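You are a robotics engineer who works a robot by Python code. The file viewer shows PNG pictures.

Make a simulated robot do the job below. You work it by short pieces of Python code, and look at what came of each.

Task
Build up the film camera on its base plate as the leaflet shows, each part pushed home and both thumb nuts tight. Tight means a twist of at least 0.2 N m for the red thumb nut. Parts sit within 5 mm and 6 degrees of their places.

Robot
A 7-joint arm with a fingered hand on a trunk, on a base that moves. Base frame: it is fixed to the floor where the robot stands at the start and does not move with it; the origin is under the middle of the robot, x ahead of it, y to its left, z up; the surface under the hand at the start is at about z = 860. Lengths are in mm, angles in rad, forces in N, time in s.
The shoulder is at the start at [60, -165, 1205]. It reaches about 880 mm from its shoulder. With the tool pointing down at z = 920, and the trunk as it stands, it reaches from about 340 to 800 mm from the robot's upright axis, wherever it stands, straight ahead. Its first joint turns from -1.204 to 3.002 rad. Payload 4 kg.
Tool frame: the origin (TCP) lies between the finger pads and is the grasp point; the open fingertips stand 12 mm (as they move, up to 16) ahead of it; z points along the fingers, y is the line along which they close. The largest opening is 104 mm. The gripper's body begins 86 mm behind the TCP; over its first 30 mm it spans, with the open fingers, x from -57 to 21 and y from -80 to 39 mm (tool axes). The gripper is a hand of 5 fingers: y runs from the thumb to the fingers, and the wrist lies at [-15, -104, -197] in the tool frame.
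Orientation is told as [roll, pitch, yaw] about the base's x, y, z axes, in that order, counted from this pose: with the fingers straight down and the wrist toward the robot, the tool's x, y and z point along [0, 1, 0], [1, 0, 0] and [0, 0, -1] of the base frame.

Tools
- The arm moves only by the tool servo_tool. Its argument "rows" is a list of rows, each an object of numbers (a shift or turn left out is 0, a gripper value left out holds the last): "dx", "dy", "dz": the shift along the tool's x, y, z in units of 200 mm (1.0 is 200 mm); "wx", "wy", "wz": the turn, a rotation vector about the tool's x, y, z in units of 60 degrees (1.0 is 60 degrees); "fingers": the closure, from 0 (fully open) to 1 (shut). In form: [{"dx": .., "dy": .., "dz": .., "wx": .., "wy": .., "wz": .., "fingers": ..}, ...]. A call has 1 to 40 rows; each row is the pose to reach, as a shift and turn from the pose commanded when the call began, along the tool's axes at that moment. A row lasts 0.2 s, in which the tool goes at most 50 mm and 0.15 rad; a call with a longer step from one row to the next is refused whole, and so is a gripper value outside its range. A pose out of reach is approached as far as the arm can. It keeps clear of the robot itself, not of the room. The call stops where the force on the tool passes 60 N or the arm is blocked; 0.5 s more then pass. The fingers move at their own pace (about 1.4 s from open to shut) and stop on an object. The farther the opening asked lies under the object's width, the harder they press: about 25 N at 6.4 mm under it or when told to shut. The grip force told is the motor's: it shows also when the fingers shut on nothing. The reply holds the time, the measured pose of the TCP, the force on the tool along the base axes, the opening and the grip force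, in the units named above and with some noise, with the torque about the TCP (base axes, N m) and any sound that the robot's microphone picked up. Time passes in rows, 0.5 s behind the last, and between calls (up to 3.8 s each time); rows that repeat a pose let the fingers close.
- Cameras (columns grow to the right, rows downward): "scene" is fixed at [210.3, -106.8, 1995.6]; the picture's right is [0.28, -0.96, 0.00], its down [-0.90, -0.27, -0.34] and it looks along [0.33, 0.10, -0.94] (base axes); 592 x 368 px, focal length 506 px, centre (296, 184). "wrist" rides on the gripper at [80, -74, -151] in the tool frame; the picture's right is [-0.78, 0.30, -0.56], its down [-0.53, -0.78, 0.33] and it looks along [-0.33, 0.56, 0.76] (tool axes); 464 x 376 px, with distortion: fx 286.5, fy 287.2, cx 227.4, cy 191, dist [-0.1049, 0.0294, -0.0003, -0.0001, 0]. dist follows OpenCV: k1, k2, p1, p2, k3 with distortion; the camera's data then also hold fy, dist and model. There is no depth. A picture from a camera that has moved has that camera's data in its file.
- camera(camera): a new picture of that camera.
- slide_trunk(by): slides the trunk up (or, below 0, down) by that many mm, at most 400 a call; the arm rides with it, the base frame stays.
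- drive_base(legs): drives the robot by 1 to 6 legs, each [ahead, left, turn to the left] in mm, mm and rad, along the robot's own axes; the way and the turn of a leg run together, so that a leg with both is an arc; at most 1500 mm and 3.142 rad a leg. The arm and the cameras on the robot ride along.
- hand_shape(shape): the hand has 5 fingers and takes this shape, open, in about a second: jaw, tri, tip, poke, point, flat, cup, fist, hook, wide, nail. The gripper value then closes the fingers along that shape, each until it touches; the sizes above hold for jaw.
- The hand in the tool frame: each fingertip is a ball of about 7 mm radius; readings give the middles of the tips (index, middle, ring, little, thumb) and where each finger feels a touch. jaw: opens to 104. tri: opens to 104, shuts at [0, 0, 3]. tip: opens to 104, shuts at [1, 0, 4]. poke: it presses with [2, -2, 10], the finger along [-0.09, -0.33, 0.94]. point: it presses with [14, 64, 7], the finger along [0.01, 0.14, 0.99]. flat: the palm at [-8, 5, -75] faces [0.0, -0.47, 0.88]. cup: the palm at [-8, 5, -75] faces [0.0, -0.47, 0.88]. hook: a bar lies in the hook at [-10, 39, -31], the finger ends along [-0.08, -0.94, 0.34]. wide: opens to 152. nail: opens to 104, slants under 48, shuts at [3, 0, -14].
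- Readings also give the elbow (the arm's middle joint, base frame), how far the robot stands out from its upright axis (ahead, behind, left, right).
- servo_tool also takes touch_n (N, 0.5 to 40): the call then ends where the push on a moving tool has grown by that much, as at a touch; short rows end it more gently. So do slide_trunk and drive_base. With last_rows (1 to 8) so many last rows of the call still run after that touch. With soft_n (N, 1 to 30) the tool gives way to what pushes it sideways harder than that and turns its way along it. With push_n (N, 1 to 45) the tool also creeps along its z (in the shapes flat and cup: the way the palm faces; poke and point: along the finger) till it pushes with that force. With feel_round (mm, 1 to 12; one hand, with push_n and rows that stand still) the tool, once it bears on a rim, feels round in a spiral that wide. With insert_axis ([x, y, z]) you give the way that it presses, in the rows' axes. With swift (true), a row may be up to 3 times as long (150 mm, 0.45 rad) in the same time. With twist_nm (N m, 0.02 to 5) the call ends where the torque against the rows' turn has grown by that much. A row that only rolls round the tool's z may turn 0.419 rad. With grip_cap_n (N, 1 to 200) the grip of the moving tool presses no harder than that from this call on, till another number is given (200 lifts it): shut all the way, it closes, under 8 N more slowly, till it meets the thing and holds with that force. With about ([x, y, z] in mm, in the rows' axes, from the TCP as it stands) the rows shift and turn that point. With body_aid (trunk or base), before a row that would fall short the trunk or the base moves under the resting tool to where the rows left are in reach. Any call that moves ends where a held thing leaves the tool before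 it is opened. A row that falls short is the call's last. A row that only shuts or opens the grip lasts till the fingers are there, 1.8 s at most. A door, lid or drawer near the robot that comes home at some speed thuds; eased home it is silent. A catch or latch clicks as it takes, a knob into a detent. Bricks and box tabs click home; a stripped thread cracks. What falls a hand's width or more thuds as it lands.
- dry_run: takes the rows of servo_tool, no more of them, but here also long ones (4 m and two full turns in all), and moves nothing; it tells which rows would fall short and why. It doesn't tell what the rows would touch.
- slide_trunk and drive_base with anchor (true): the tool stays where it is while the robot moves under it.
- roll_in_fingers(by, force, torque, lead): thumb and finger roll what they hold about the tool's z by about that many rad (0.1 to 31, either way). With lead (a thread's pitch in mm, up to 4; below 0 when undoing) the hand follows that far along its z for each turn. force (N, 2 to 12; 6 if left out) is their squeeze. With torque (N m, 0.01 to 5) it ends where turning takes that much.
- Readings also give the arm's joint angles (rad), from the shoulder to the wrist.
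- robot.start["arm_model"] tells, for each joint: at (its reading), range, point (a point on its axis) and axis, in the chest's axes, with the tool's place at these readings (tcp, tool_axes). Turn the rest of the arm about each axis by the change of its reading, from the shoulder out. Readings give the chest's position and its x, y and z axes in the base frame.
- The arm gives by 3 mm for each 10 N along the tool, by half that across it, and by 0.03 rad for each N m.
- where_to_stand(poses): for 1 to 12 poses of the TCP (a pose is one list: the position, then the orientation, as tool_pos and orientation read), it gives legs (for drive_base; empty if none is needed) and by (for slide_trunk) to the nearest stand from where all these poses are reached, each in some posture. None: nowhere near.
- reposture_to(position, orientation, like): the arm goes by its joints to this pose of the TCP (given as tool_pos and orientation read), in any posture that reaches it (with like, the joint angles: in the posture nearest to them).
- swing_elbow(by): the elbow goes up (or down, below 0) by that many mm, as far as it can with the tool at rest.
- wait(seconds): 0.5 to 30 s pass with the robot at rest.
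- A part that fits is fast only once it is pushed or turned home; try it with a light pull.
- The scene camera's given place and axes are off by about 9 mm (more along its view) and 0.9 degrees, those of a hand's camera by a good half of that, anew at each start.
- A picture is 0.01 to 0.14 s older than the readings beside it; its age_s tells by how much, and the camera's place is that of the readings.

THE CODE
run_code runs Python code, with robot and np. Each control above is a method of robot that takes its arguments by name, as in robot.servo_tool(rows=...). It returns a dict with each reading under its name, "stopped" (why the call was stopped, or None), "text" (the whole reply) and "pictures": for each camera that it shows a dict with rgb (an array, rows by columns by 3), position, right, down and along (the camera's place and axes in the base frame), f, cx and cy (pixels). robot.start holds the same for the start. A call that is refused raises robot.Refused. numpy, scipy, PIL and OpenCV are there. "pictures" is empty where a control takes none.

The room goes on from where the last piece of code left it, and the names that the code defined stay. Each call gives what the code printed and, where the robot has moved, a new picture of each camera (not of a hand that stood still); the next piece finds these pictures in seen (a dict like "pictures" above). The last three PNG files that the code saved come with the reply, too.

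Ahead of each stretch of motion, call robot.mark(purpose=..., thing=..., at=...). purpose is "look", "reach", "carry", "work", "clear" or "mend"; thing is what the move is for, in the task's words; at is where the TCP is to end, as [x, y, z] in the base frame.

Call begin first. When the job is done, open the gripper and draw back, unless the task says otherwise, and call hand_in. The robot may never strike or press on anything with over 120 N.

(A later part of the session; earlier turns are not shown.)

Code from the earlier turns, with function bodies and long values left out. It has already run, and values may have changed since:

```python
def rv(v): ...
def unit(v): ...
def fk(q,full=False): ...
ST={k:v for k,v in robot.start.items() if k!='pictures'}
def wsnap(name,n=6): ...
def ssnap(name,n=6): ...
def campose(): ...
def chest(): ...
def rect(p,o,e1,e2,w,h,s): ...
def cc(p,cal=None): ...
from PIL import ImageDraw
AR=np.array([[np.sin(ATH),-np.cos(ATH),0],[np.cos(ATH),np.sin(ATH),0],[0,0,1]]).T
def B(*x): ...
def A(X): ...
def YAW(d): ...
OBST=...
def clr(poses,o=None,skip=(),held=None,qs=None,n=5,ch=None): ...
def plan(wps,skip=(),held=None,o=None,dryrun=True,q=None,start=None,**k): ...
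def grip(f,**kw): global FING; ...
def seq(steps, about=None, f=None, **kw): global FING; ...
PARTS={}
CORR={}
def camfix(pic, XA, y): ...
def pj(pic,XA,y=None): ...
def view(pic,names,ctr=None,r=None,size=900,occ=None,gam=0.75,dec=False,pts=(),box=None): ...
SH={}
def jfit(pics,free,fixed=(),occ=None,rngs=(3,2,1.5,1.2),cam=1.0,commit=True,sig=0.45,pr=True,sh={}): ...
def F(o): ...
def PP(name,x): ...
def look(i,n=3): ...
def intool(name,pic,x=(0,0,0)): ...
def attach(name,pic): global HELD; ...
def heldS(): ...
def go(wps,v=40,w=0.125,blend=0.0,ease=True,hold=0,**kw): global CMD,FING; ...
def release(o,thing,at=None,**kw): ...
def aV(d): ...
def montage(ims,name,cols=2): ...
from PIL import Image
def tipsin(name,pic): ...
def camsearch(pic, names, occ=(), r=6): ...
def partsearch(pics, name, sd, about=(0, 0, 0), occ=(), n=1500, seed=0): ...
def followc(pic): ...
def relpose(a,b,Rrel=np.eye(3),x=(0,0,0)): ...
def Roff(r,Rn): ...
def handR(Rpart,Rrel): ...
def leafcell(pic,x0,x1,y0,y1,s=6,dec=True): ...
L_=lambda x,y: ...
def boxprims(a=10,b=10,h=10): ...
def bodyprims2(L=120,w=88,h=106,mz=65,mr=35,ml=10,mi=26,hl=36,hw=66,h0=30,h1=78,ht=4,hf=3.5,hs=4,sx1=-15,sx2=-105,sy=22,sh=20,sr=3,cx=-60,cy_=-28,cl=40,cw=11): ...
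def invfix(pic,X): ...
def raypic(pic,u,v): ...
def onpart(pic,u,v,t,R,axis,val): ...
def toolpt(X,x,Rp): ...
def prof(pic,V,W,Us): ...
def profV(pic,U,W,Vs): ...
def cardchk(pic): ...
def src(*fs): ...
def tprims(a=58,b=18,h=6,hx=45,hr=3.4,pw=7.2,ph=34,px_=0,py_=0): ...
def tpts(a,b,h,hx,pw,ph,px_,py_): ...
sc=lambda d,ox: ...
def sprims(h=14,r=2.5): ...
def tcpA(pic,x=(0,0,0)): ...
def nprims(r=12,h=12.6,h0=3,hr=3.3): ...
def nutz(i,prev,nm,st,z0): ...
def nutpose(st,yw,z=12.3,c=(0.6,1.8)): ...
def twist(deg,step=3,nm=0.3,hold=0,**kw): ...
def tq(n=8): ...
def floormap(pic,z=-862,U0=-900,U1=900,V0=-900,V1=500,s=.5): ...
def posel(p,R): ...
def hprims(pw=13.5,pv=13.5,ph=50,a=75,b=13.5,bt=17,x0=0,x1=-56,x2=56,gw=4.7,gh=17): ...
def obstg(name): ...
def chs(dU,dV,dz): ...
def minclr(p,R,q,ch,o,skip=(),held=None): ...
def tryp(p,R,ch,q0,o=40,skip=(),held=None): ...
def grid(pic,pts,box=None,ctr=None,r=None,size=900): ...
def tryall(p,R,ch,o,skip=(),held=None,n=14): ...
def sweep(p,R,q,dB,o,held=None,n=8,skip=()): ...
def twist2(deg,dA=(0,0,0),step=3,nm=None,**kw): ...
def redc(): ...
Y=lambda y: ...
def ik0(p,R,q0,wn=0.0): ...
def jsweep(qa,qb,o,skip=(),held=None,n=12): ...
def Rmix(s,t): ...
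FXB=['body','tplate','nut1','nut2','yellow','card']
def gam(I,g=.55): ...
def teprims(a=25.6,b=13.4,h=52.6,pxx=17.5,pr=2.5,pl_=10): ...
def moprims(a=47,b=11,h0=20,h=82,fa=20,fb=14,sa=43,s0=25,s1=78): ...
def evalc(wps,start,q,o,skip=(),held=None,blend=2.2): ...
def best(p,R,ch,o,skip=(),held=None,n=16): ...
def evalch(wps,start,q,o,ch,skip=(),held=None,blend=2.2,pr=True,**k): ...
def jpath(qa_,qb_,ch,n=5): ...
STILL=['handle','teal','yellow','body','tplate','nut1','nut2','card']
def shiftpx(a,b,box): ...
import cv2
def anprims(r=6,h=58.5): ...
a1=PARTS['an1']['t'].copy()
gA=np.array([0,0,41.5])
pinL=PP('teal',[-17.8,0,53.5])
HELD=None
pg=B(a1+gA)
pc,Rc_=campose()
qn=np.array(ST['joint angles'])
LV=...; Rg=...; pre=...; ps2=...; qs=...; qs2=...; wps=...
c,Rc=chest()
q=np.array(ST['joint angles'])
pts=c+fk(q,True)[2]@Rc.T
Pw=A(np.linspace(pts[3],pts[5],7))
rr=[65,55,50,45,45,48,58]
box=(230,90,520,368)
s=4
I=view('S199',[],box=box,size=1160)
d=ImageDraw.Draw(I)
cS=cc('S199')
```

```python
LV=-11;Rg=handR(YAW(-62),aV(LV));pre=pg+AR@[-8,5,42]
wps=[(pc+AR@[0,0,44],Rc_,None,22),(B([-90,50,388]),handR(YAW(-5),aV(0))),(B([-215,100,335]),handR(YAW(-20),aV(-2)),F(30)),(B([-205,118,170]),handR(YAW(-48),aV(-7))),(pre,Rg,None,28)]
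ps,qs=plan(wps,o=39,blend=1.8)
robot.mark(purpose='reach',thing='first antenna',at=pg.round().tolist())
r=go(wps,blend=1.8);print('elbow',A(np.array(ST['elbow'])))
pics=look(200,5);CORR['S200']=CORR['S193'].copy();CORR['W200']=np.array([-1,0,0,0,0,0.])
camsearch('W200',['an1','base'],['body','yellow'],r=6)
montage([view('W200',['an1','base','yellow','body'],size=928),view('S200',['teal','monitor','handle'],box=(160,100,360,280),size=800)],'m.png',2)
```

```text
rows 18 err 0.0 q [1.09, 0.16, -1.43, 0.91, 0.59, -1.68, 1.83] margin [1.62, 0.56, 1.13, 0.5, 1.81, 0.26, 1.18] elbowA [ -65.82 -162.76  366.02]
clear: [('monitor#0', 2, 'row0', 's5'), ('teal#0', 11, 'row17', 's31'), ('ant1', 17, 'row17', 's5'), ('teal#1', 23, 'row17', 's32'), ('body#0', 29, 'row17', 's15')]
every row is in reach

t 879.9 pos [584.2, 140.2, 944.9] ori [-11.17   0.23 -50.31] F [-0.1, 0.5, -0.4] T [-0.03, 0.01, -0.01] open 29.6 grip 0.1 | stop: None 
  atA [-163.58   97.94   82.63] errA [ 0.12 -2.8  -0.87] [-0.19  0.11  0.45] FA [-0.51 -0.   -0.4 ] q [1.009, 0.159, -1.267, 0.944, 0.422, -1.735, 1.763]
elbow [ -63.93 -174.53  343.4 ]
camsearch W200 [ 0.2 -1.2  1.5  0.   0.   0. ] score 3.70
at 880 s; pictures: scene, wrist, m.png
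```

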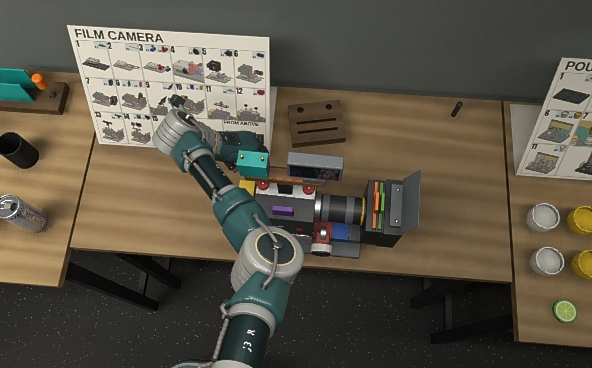

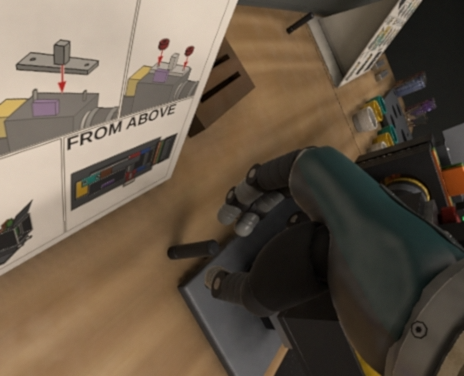

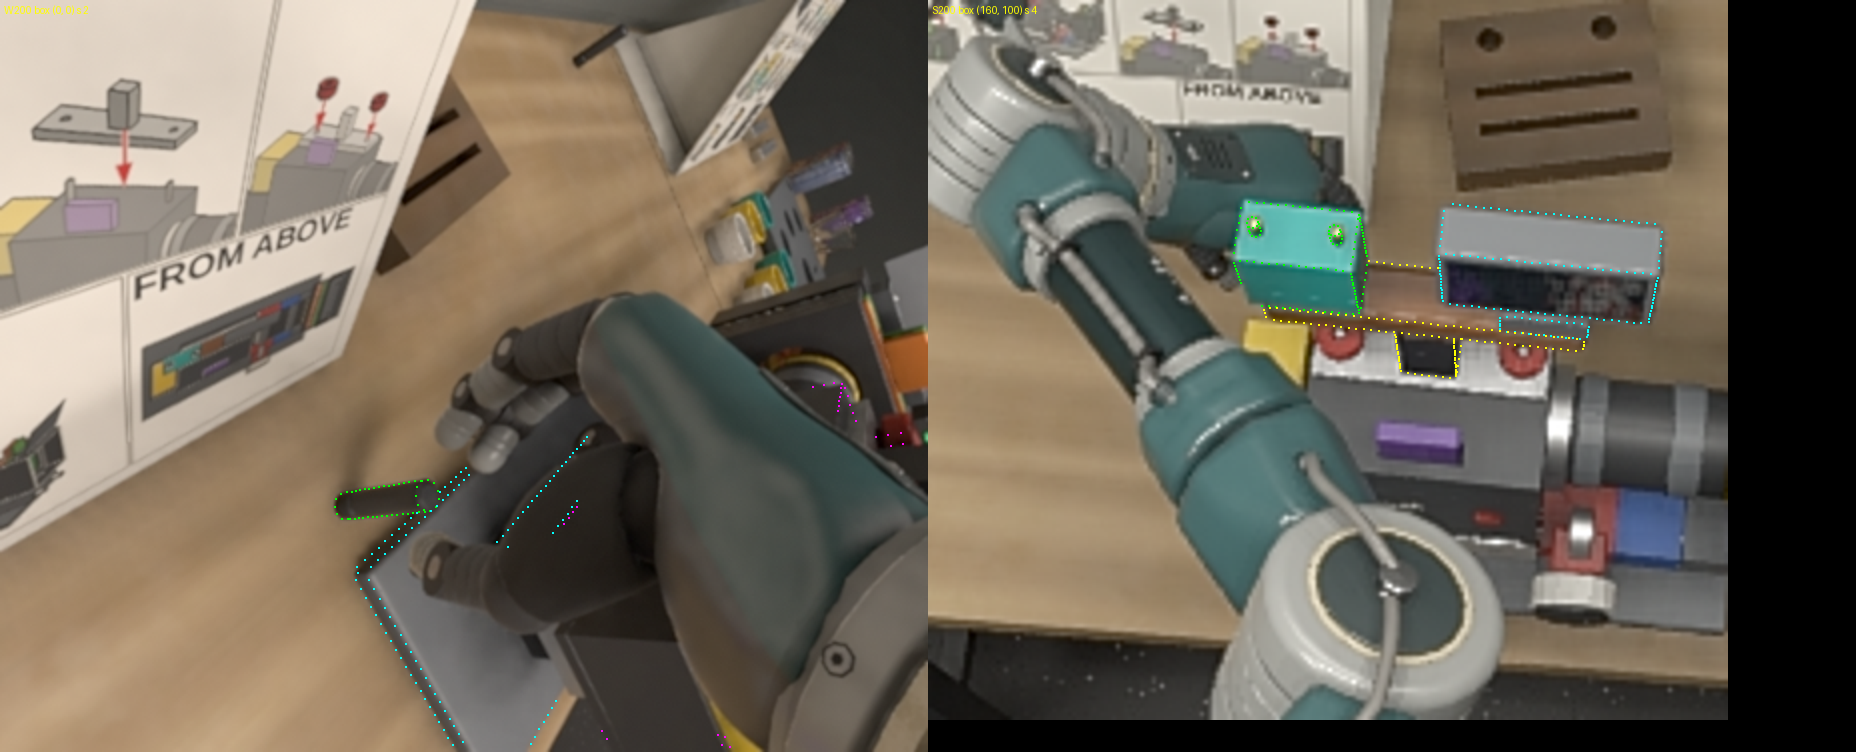

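```python
jfit(['W200'],{'an1':[.5,.5,.01,.01,.01,.01]},fixed=['base'],occ=['body','yellow'],cam=2)
tipsin('an1','W200');print(intool('an1','W200',(0,0,38))[0])
sv=CORR['W200'].copy();jfit(['W200'],{'an1':[3,3,.7,.01,.01,.01]},fixed=[],cam=.01,commit=True);tipsin('an1','W200');PARTS['an1']['t']=a1.copy()
jfit(['W200'],{'an1':[.01,.01,.01,.01,.01,.01]},fixed=[],cam=2);tipsin('an1','W200')
montage([view('W200',['an1'],box=(155,200,265,300),size=880,gam=0.55),leafcell('W200',-80,0,20,80,s=11,dec=False)],'m.png',2)
```

```text
an1 t [-155.91, 96.65, -0.0] rot [0.0, 0.0, -0.0] sd [0.25, 0.2, 0.01, 0.01, 0.01, 0.01]
   [('W200', 'an1', 57, 0.1), ('W200', 'base', 109, 0.22)]
   cam {'W200': [1.53, -1.61, 1.15, -0.08, 0.18, -0.03]}
tips in an1 [[6.9, 20.2, 77.3], [14.8, 5.3, 79.6], [-28.6, -9.2, 79.0]] touch []
[ 2.1   6.67 44.75]
an1 t [-154.88, 94.65, 0.26] rot [-0.0, 0.0, -0.0] sd [0.44, 0.22, 0.61, 0.01, 0.01, 0.01]
   [('W200', 'an1', 58, 0.12)]
   cam {'W200': [0.0, -0.0, 0.0, -0.0, -0.0, -0.0]}
tips in an1 [[6.9, 20.4, 77.8], [14.9, 5.5, 80.1], [-28.6, -9.0, 79.7]] touch []
an1 t [-155.7, 95.74, -0.0] rot [0.0, 0.0, -0.0] sd [0.01, 0.01, 0.01, 0.01, 0.01, 0.01]
   [('W200', 'an1', 57, 0.1)]
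   cam {'W200': [0.08, -0.47, 0.95, -0.06, -0.07, -0.06]}
tips in an1 [[7.5, 20.1, 76.9], [15.5, 5.2, 79.2], [-27.9, -9.4, 78.8]] touch []
at 880 s; pictures: m.png
```

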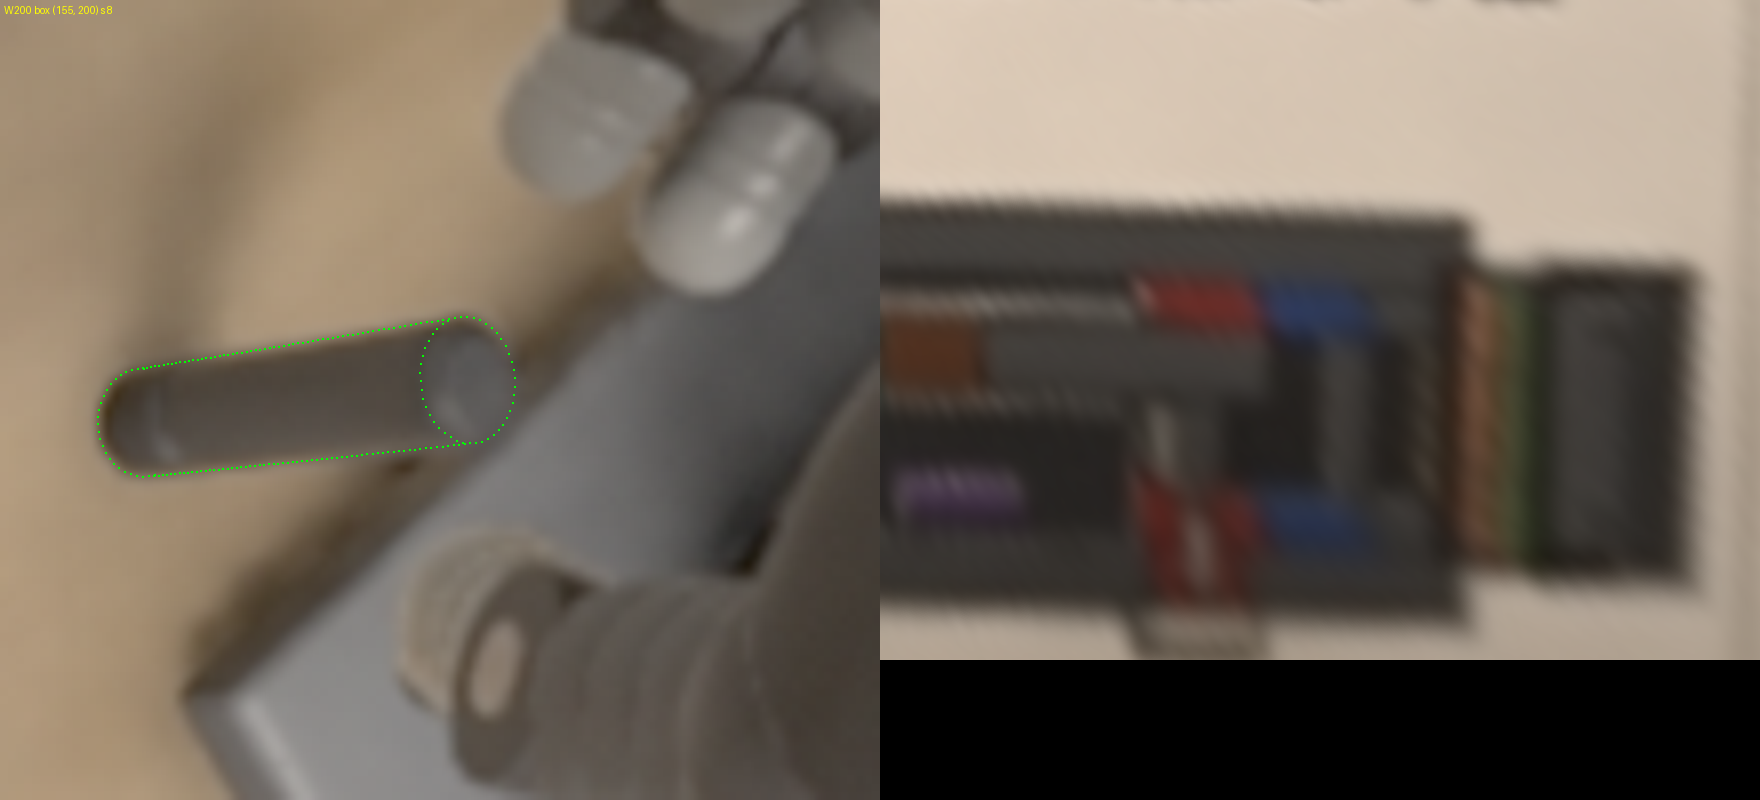

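```python
tcA=np.array([0,2.2,3.3])
pc,Rc_=campose();x=intool('an1','W200',(0,0,39))[0];d=Rc_@(x-tcA);print(x,d@AR)
dA=d@AR
wps=[(pc+AR@(dA*[.9,.9,.35]),Rc_,None,16),(pc+d,Rc_,F(27),16)]
ps,qs=plan(wps,o=30,blend=1.2,skip=['table'])
r=go(wps,blend=1.2,touch_n=4);print('elbow',A(np.array(ST['elbow'])))
wsnap('W201',5);CORR['W201']=CORR['W200'].copy();camsearch('W201',['an1'],[],r=3)
jfit(['W201'],{'an1':[.01,.01,.01,.01,.01,.01]},fixed=[],cam=1.5)
tipsin('an1','W201');print(intool('an1','W201',(0,0,39))[0],ST['fingertips'])
montage([view('W201',['an1'],box=(155,190,275,310),size=960,gam=0.55)],'m.png',1)
```

```text
[ 2.23  6.35 43.33] [  6.17  -2.91 -39.72]
rows 4 err 0.0 q [0.97, 0.14, -1.3, 0.85, 0.42, -1.63, 1.78] margin [1.97, 0.54, 1.27, 0.81, 2.44, 0.29, 1.22] elbowA [ -74.77 -178.77  334.15]
clear: [('ant1', 4, 'row1', 's0'), ('teal#0', 13, 'row1', 's32'), ('body#0', 22, 'row3', 's15'), ('body#3', 23, 'row3', 's22'), ('handle#1', 23, 'row3', 's32')]
every row is in reach

t 881.9 pos [583.4, 135.0, 905.4] ori [-11.17   0.11 -50.71] F [-0.5, -0.2, -0.7] T [-0.01, 0.0, -0.02] open 26.2 grip 0.1 | stop: None 
  atA [-158.74   96.     42.8 ] errA [-1.05  1.56 -0.63] [-0.06 -0.07 -0.34] FA [ 0.1  -0.53 -0.7 ] q [0.977, 0.122, -1.304, 0.822, 0.419, -1.628, 1.78]
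elbow [ -78.39 -178.1   335.1 ]
camsearch W201 [-0.7 -0.4  0.3 -0.1 -0.1 -0.1] score 4.49
an1 t [-155.7, 95.74, -0.0] rot [0.0, 0.0, -0.0] sd [0.01, 0.01, 0.01, 0.01, 0.01, 0.01]
   [('W201', 'an1', 68, 0.12)]
   cam {'W201': [-0.02, -0.51, 0.46, -0.05, 0.06, -0.07]}
tips in an1 [[12.2, 17.3, 37.1], [18.4, 2.0, 40.5], [-21.6, -9.9, 40.1]] touch []
[-1.05  2.66  3.89] [[8.7, 21.6, 3.9], [-8.1, 19.8, 3.7], [-25.3, -7.5, -56.7], [-35.6, -7.5, -61.8], [0.1, -21.1, 2.6]]
at 882 s; pictures: scene, wrist, m.png
```

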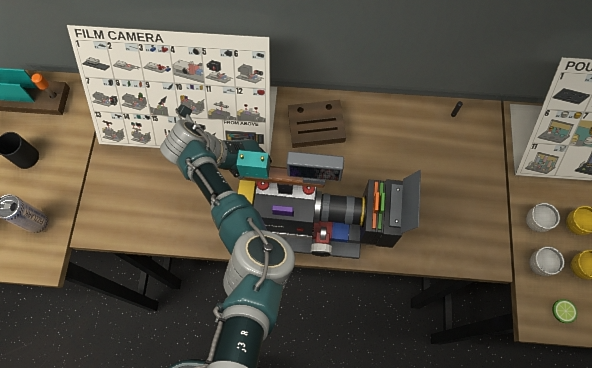

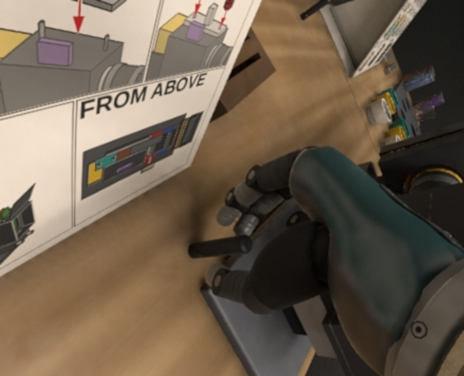

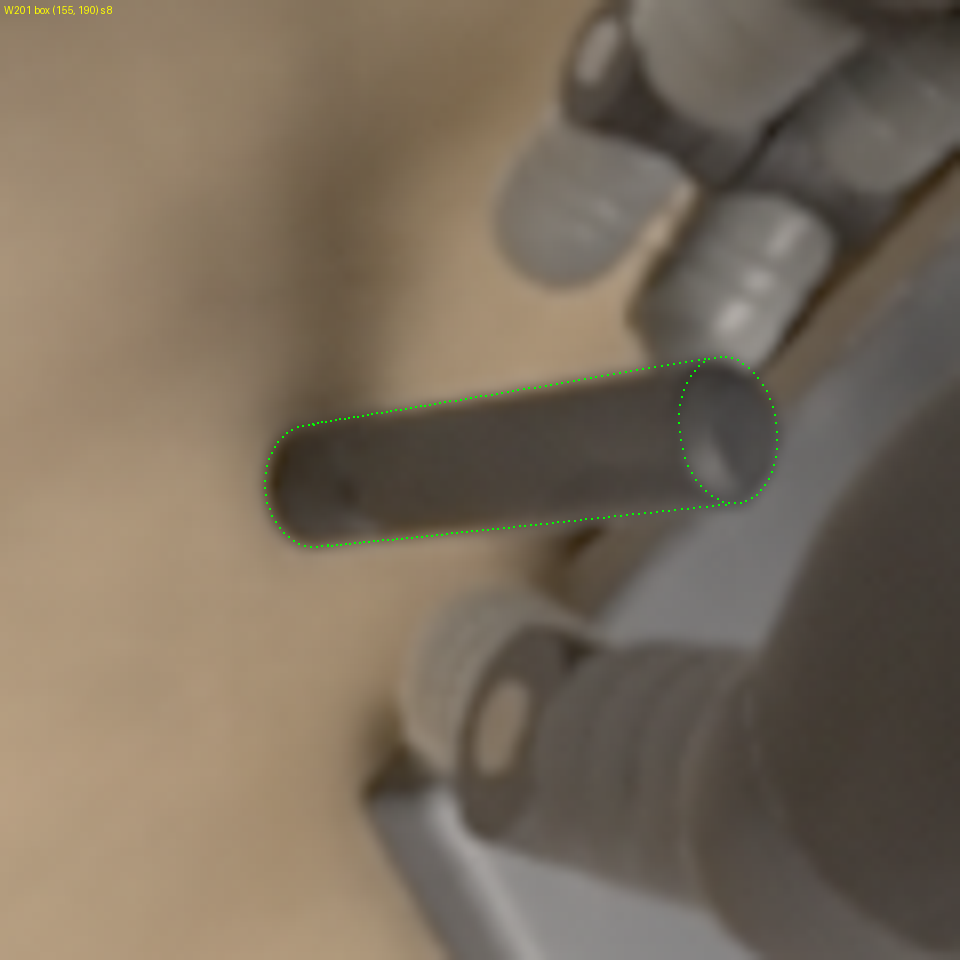

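```python
pc,Rc_=campose();dA=(Rc_@np.array([-1.0,0.4,0]))@AR;dA[2]=0
r=seq([(dA,[0,0,0],F(20)),(dA,[0,0,0],F(15)),(dA,[0,0,0],F(15))],grip_cap_n=5)
r=grip(1.0,grip_cap_n=5);print(ST.get('touch'))
r=grip(1.0,grip_cap_n=10);print(ST.get('touch'))
wsnap('W202',6);CORR['W202']=CORR['W201'].copy()
montage([view('W202',['an1'],box=(155,190,275,310),size=960,gam=0.55)],'m.png',1)
```

```text
t 883.6 pos [583.4, 135.1, 905.3] ori [-11.17   0.11 -50.71] F [0.0, 0.0, 0.3] T [0.02, -0.02, -0.02] open 16.1 grip 0.0 | stop: None 
  moved [-0.06  0.13 -0.12] [0.01 0.01 0.05] nowA [-159.19   95.39   42.88] FA [-0.33  0.61  0.06] TA [0.02, 0.02, -0.02]
t 884.5 pos [583.5, 135.0, 905.3] ori [-11.17   0.11 -50.71] F [-0.7, -0.5, -0.9] T [-0.01, 0.01, 0.0] open 7.7 grip 2.8 | stop: None 
  tips [[9.0, 7.1, 3.9], [-7.3, 10.3, 4.1], [-25.3, -7.5, -56.7], [-36.3, -8.2, -62.0], [0.2, -12.2, 2.8]]
[[3.9, 3.5, 5.0], [-5.4, 5.2, 2.3], None, None, [-0.9, -5.5, 2.7]]
t 885.2 pos [583.3, 135.1, 905.3] ori [-11.17   0.11 -50.71] F [0.4, 1.0, 0.9] T [-0.04, -0.02, 0.01] open 5.2 grip 7.7 | stop: None 
  tips [[8.9, 6.6, 4.0], [-9.4, 10.6, 4.3], [-25.0, -6.7, -61.4], [-35.8, -7.6, -68.3], [0.7, -11.3, 3.5]]
[[4.7, 3.6, 3.7], [-6.1, 5.8, 4.8], None, None, [-1.1, -4.5, 2.0]]
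at 885 s; pictures: scene, wrist, m.png
```

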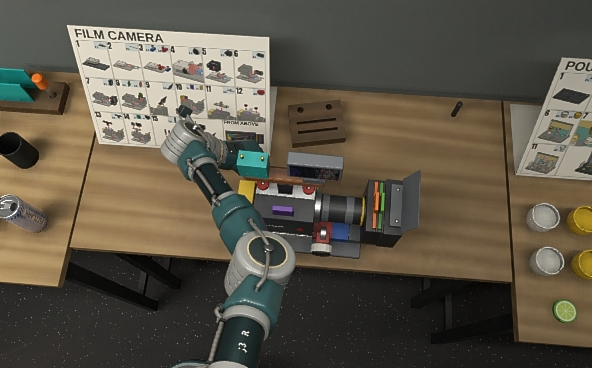

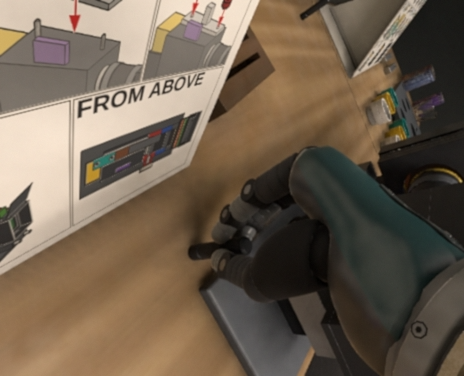

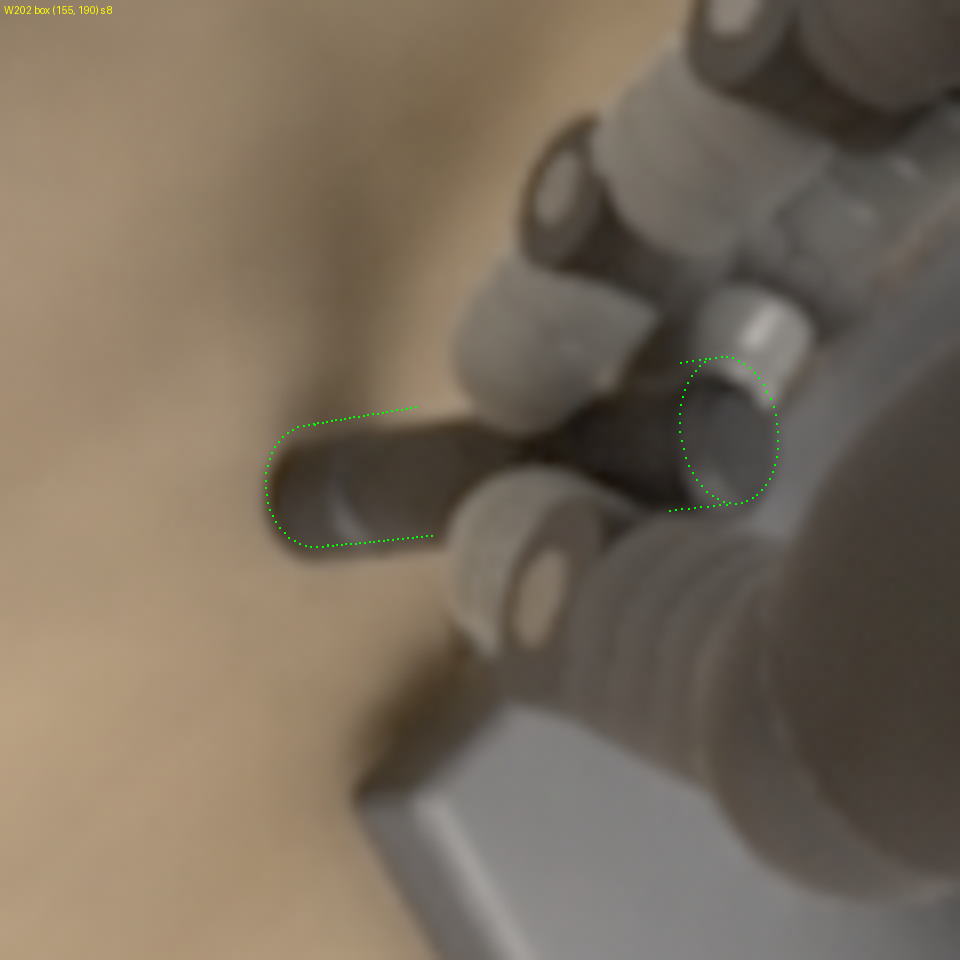

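```python
CORR['W202']=np.zeros(6);PARTS['an1']['t']=camfix('W201',a1[None],CORR['W201'])[0]
partsearch(['W202'],'an1',[1,1,.01,1,1,.01],about=PP('an1',[0,0,30]),occ=[],n=400)
jfit(['W202'],{'an1':[1,1,.3,1.5,1.5,.01]},fixed=[],cam=.01)
tipsin('an1','W202');attach('an1','W202');print(intool('an1','W202',(0,0,39))[0],HELD[2][:,2])
montage([view('W202',['an1'],box=(175,210,265,280),size=900,gam=0.5)],'m.png',1)
OBST.pop('ant1',None)
def toolax(base,yaw,ax=(0,0,1.)):
    # tool pose that puts the held antenna's base at 'base', its axis along ax, hand yaw about 'yaw'
    R0_=handR(YAW(yaw),aV(LV));a=R0_@HELD[2][:,2];b=AR@unit(np.array(ax,float));w_=np.cross(a,b);R=rv(w_/max(np.linalg.norm(w_),1e-9)*np.arcsin(np.linalg.norm(w_)))@R0_
    return B(base)-R@HELD[1],R
pc,Rc_=campose()
for yw in (0,15,30):
    pT,RT=toolax(pinL+[0,0,10.5+10],yw)
    wps=[(pc+AR@[-4,3,40],Rc_,None,22),(B([-203,118,170]),handR(YAW(-48),aV(-9))),(B([-212,100,340]),handR(YAW(-15),aV(-6))),(pT+AR@[-35,30,22],RT),(pT,RT,None,22)]
    print(yw);ps,qs=plan(wps,o=8,held=heldS(),blend=2.0,skip=['table'],dryrun=False)
```

```text
partsearch an1 [-0.6 -1.1 -0.  -0.2  0.2  0. ] score 4.12 from 2.93 [np.float64(4.12), np.float64(4.11), np.float64(4.12), np.float64(4.12), np.float64(4.11)]
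an1 t [-156.82, 93.69, 0.02] rot [-0.23, 0.23, 0.0] sd [0.27, 0.17, 0.29, 0.22, 0.3, 0.01]
   [('W202', 'an1', 41, 0.12)]
   cam {'W202': [-0.0, 0.0, -0.0, 0.0, 0.0, -0.0]}
tips in an1 [[-0.3, 11.5, 37.3], [11.6, -2.5, 40.5], [-12.4, -3.9, 39.3]] touch [[-1.1, 6.6, 38.4], [5.9, -2.0, 39.3], [-5.7, -2.0, 41.1]]
held an1 at [ 5.84  1.36 42.54] rot off deg [ 2.88 10.74 27.84]
[-1.61  1.5   4.26] [-0.19  0.   -0.98]
0
rows 16 err 0.0 q [1.48, 0.8, -1.29, 2.03, 0.94, -1.68, 1.04] margin [1.48, 0.53, 1.26, 0.49, 1.93, 0.23, 1.22] elbowA [ 128.57 -212.45  503.78]
clear: [('teal#1', 10, 'row15', 's28'), ('teal#0', 16, 'row1', 's58'), ('plate', 18, 'row0', 's31'), ('body#0', 23, 'row0', 's15'), ('body#3', 25, 'row0', 's22')]
15
rows 18 err 0.0 q [1.45, 0.88, -1.25, 2.05, 1.0, -1.5, 0.79] margin [1.49, 0.53, 1.26, 0.46, 1.86, 0.23, 1.22] elbowA [ 148.21 -232.25  500.39]
clear: [('teal#1', 10, 'row17', 's34'), ('teal#0', 16, 'row1', 's58'), ('plate', 18, 'row0', 's31'), ('body#0', 23, 'row0', 's15'), ('body#3', 25, 'row0', 's22')]
30
rows 20 err 0.0 q [1.43, 0.95, -1.22, 2.04, 1.12, -1.34, 0.49] margin [1.5, 0.53, 1.26, 0.48, 1.74, 0.23, 1.22] elbowA [ 163.1  -249.8   497.04]
clear: [('teal#1', 10, 'row19', 's34'), ('teal#0', 16, 'row1', 's58'), ('plate', 18, 'row0', 's31'), ('body#0', 23, 'row0', 's15'), ('body#3', 25, 'row0', 's22')]
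at 885 s; pictures: m.png
```

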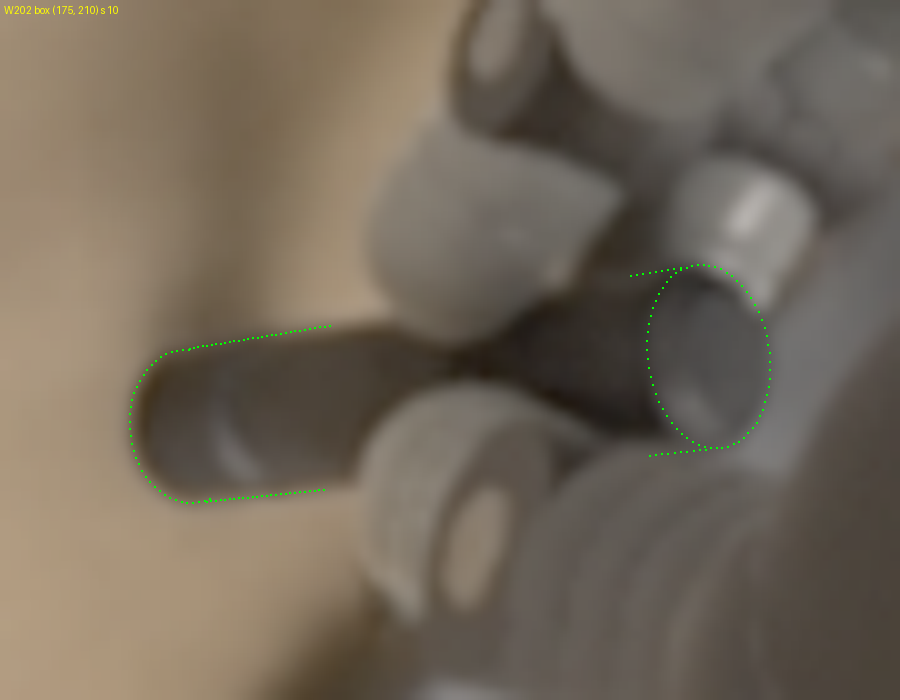

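```python
pT,RT=toolax(pinL+[0,0,10.5+10],12)
wps=[(pc+AR@[-4,3,40],Rc_,None,22),(B([-203,118,170]),handR(YAW(-48),aV(-9))),(B([-212,100,340]),handR(YAW(-15),aV(-6))),(pT+AR@[-35,30,22],RT),(pT,RT,None,22)]
ps,qs=plan(wps,o=8,held=heldS(),blend=2.0,skip=['table'])
robot.mark(purpose='carry',thing='first antenna',at=toolax(pinL,12)[0].round().tolist())
r=go(wps,blend=2.0);print(ST.get('touch'))
pics=look(203,6);CORR['S203']=CORR['S193'].copy();CORR['W203']=np.array([0.5,-1,2,0,0,0.])
STILL=['handle','teal','monitor','yellow','body','tplate','nut1','nut2','card']
followc('W203');camsearch('W203',STILL,['an1'],r=5);followc('W203')
montage([view('W203',['an1']+STILL,box=(90,170,310,376),size=900),view('S203',['an1']+STILL,box=(200,100,360,230),size=840)],'m.png',2)
```

```text
rows 18 err 0.0 q [1.46, 0.87, -1.26, 2.05, 0.99, -1.54, 0.84] margin [1.49, 0.53, 1.26, 0.47, 1.88, 0.23, 1.22] elbowA [ 144.74 -228.44  501.74]
clear: [('teal#1', 10, 'row17', 's34'), ('teal#0', 16, 'row1', 's58'), ('plate', 18, 'row0', 's31'), ('body#0', 23, 'row0', 's15'), ('body#3', 25, 'row0', 's22')]
every row is in reach

t 889.2 pos [509.0, 94.5, 1242.6] ori [-10.94   0.29  23.43] F [-0.2, -0.4, 0.0] T [-0.02, -0.01, 0.0] open 5.2 grip 9.9 | stop: None 
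  atA [-133.5    15.85  380.32] errA [ 1.36 -0.98  1.3 ] [-0.4  -0.03  0.23] FA [ 0.35 -0.27  0.  ] q [1.304, 0.812, -1.07, 2.053, 0.918, -1.648, 0.773]
[[3.5, 4.1, 4.2], [-6.0, 7.1, 3.1], None, None, [-1.4, -4.4, 3.3]]
camsearch W203 [-0.5 -0.5  1.7  0.   0.   0. ] score 4.79
at 889 s; pictures: scene, wrist, m.png
```

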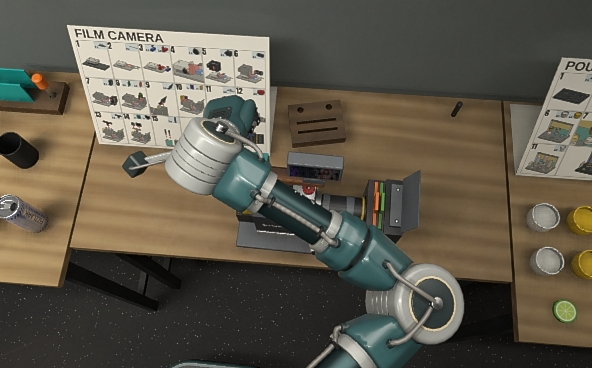

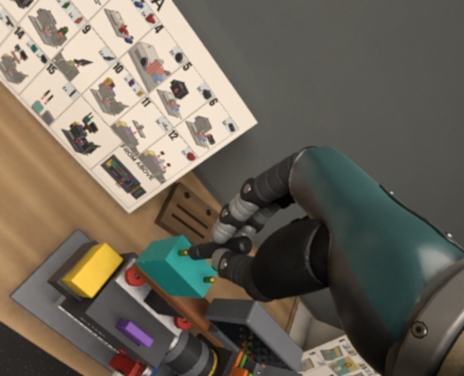

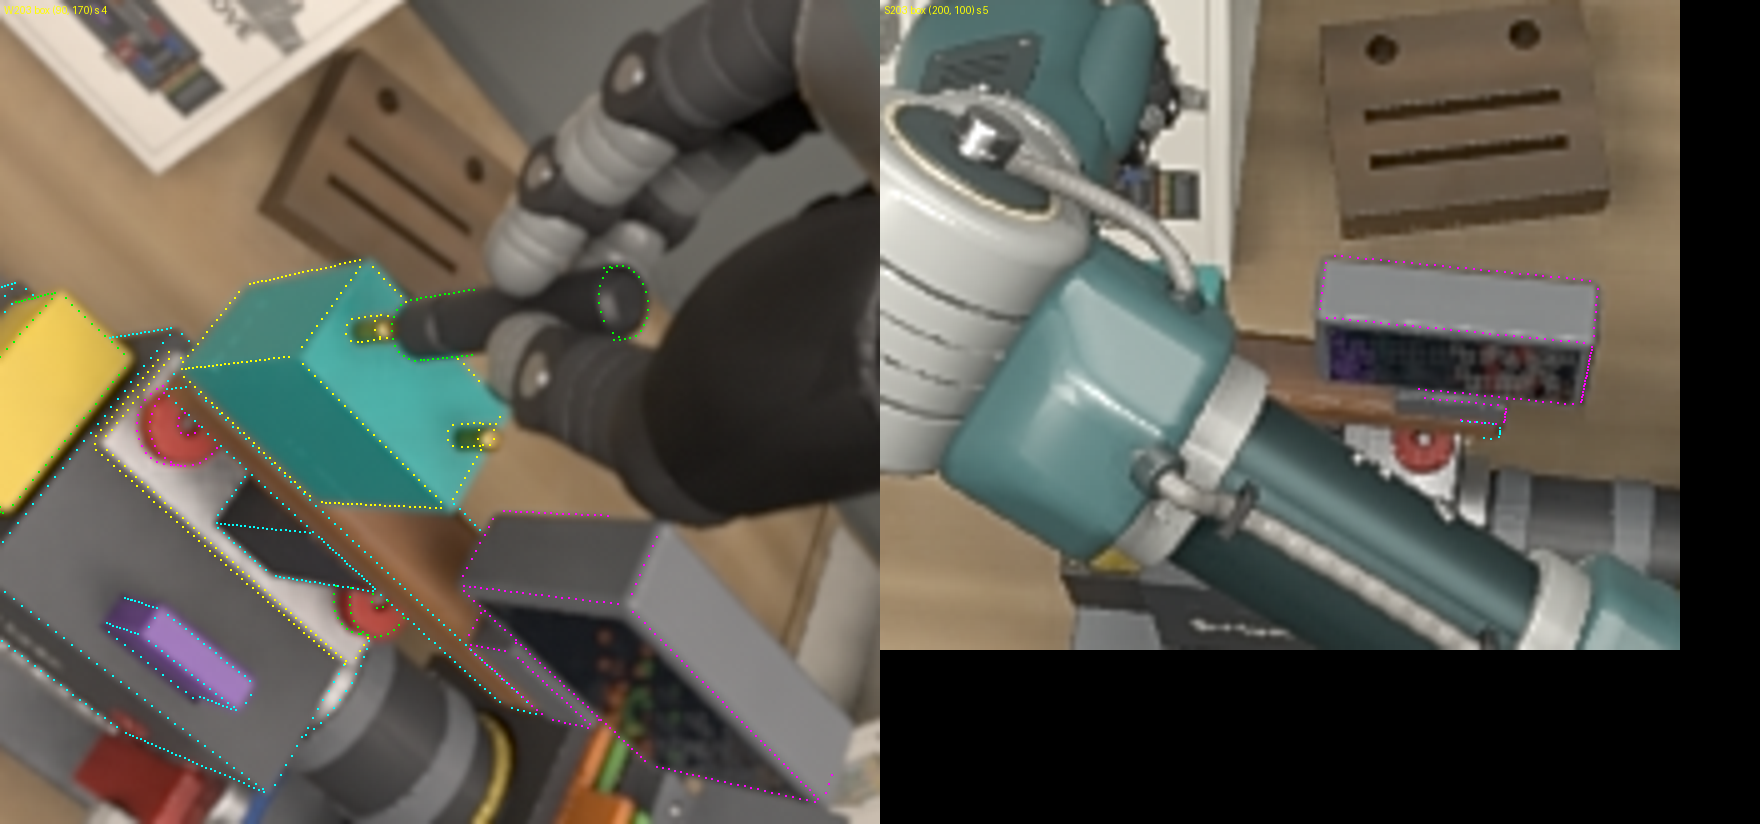

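```python
jfit(['W199','W203','S200'],{'teal':[1.5,1.5,2,1,1,1],'monitor':[1.5,1.5,2,1,1,1],'handle':[.5,.5,.5,.7,.7,.7]},fixed=FXB,occ=['an1'],cam=2)
relpose('teal','handle',YAW(180));relpose('monitor','handle',YAW(180))
followc('W203');print('pred',PARTS['an1']['t'],PARTS['an1']['R'][:,2]);relpose('an1','teal')
jfit(['W203'],{'an1':[.6,.6,.3,1,1,.01]},fixed=['teal','monitor','handle']+FXB,cam=2)
relpose('an1','teal');print(PARTS['an1']['R'][:,2],PARTS['teal']['R'][:,2]);tipsin('an1','W203')
pinL=PP('teal',[-17.8,0,53.5]);print(pinL)
montage([view('W203',['an1']+STILL,box=(160,225,260,300),size=1200,gam=.6,dec=True)],'m.png',1)
```

```text
teal t [-114.53, 18.45, 263.85] rot [0.07, -0.25, -0.5] sd [0.14, 0.13, 0.31, 0.11, 0.14, 0.15]
monitor t [-6.96, 18.11, 263.62] rot [0.65, 0.65, -0.06] sd [0.21, 0.14, 0.36, 0.11, 0.15, 0.13]
handle t [-60.05, 18.19, 185.38] rot [-0.25, -0.69, 179.35] sd [0.16, 0.14, 0.38, 0.13, 0.21, 0.14]
   [('W199', 'teal', 136, 0.16), ('W199', 'monitor', 133, 0.26), ('W199', 'handle', 136, 0.16), ('W199', 'body', 151, 0.16), ('W199', 'tplate', 73, 0.34), ('W199', 'nut1', 28, 0.38), ('W199', 'nut2', 24, 0.2), ('W199', 'yellow', 33, 0.15), ('W199', 'card', 36, 0.67), ('W203', 'teal', 131, 0.18), ('W203', 'monitor', 84, 0.34), ('W203', 'handle', 109, 0.1), ('W203', 'body', 192, 0.16), ('W203', 'tplate', 62, 0.23), ('W203', 'nut1', 26, 0.22), ('W203', 'nut2', 18, 0.19), ('W203', 'yellow', 54, 0.33), ('W203', 'card', 33, 0.5), ('S200', 'teal', 78, 0.17), ('S200', 'monitor', 92, 0.33), ('S200', 'handle', 89, 0.14), ('S200', 'body', 96, 0.2), ('S200', 'tplate', 48, 0.22), ('S200', 'nut1', 21, 0.39), ('S200', 'nut2', 22, 0.36), ('S200', 'yellow', 9, 0.47), ('S200', 'card', 25, 0.37)]
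   cam {'W199': [0.82, -1.51, 2.04, 0.05, 0.19, -0.29], 'W203': [-1.37, -1.32, 2.09, 0.21, -0.03, -0.25], 'S200': [-0.49, -0.98, -1.44, 0.0, -0.0, -0.0]}
  teal in handle [54.27, -0.25, 78.62] rot err [0.37, 0.09, 0.15]
  monitor in handle [-53.31, -1.13, 78.09] rot err [-0.2, -0.81, 0.59]
pred [-131.15   18.64  335.44] [0.   0.01 1.  ]
  an1 in teal [-16.31, 0.13, 71.67] rot err [-0.33, 0.58, 74.99]
an1 t [-130.9, 18.88, 335.44] rot [-0.96, -0.15, 74.48] sd [0.27, 0.29, 0.28, 0.34, 0.31, 0.01]
   [('W203', 'an1', 36, 0.23), ('W203', 'teal', 131, 0.17), ('W203', 'monitor', 86, 0.34), ('W203', 'handle', 110, 0.1), ('W203', 'body', 192, 0.16), ('W203', 'tplate', 62, 0.23), ('W203', 'nut1', 25, 0.21), ('W203', 'nut2', 18, 0.18), ('W203', 'yellow', 54, 0.32), ('W203', 'card', 33, 0.49)]
   cam {'W203': [-1.32, -1.29, 2.11, 0.2, -0.02, -0.26]}
  an1 in teal [-16.06, 0.38, 71.66] rot err [-0.85, 0.1, 74.99]
[-0.01  0.01  1.  ] [-0. -0.  1.]
tips in an1 [[-1.4, 10.3, 38.4], [10.4, -2.3, 41.4], [-11.4, -2.8, 40.3]] touch [[-0.3, 5.4, 38.2], [6.6, -1.3, 41.0], [-5.7, -2.7, 39.9]]
[-132.56   18.54  317.27]
at 889 s; pictures: m.png
```

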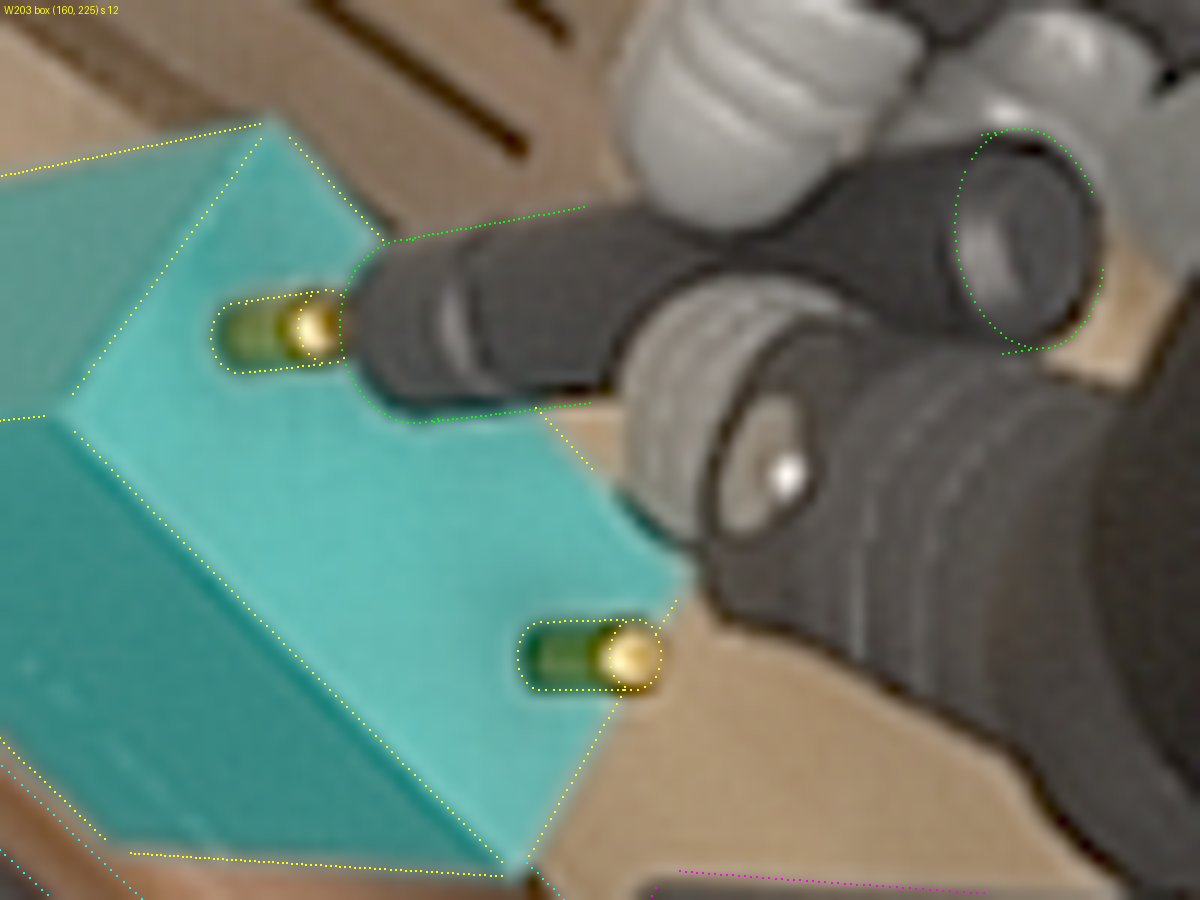

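```python
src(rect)
def facepic(pic,name,o,ex,ez,w,h,s=14,marks=()):
    P=PARTS[name];y=CORR.get(pic,np.zeros(6))
    xs=np.arange(int(w*s))/s;zs=h-np.arange(int(h*s))/s
    X=np.array(o,float)+xs[None,:,None]*np.array(ex,float)+zs[:,None,None]*np.array(ez,float)
    uv=pj(pic,P['t']+X.reshape(-1,3)@P['R'].T).reshape(len(zs),len(xs),2).astype(np.float32)
    I=cv2.remap(cc(pic)['fl'].astype(np.float32),uv[...,0],uv[...,1],cv2.INTER_CUBIC);I=255*(np.clip(I,0,255)/255)**0.6
    I=Image.fromarray(I.astype(np.uint8));d=ImageDraw.Draw(I)
    for z in marks:
        yy=(h-(z-o[2]))*s;d.line([0,yy,14,yy],fill=(255,255,0));d.text((16,yy-5),str(z),fill=(255,255,0))
    d.text((60,2),pic,fill=(255,255,0));return I
sv=dict(PARTS['teal']);ims=[facepic(p,'teal',[-32,-13.86,-30],[1,0,0],[0,0,1],64,90,s=8,marks=range(-25,60,5)) for p in ['W203','W199']]
PARTS['teal']['t']=np.array([-251.23,116.24,0]);PARTS['teal']['R']=YAW(16.28)
ims+=[facepic(p,'teal',[-32,-13.86,-30],[1,0,0],[0,0,1],64,90,s=8,marks=range(-25,60,5)) for p in ['W185']]
PARTS['teal'].update(sv)
montage(ims,'m.png',3);print(SH['tplate'][1])
svh=dict(PARTS['handle']);PARTS['handle']['t']=np.array([-59.68,18.09,185.6]);PARTS['handle']['R']=YAW(179.6)
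montage([facepic('W185','handle',[80,13.7,-12],[-1,0,0],[0,0,1],160,115,s=9,marks=range(-10,100,5))],'m2.png',1)
PARTS['handle'].update(svh)
```

```text
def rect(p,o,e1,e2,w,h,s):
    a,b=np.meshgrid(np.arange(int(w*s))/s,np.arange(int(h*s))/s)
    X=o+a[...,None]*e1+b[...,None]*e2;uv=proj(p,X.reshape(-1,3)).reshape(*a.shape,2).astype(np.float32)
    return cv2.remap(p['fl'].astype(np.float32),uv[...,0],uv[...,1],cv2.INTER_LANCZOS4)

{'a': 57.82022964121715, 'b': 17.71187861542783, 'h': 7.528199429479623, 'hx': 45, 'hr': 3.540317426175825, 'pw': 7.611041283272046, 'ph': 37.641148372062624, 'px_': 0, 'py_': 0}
at 889 s; pictures: m.png, m2.png
```

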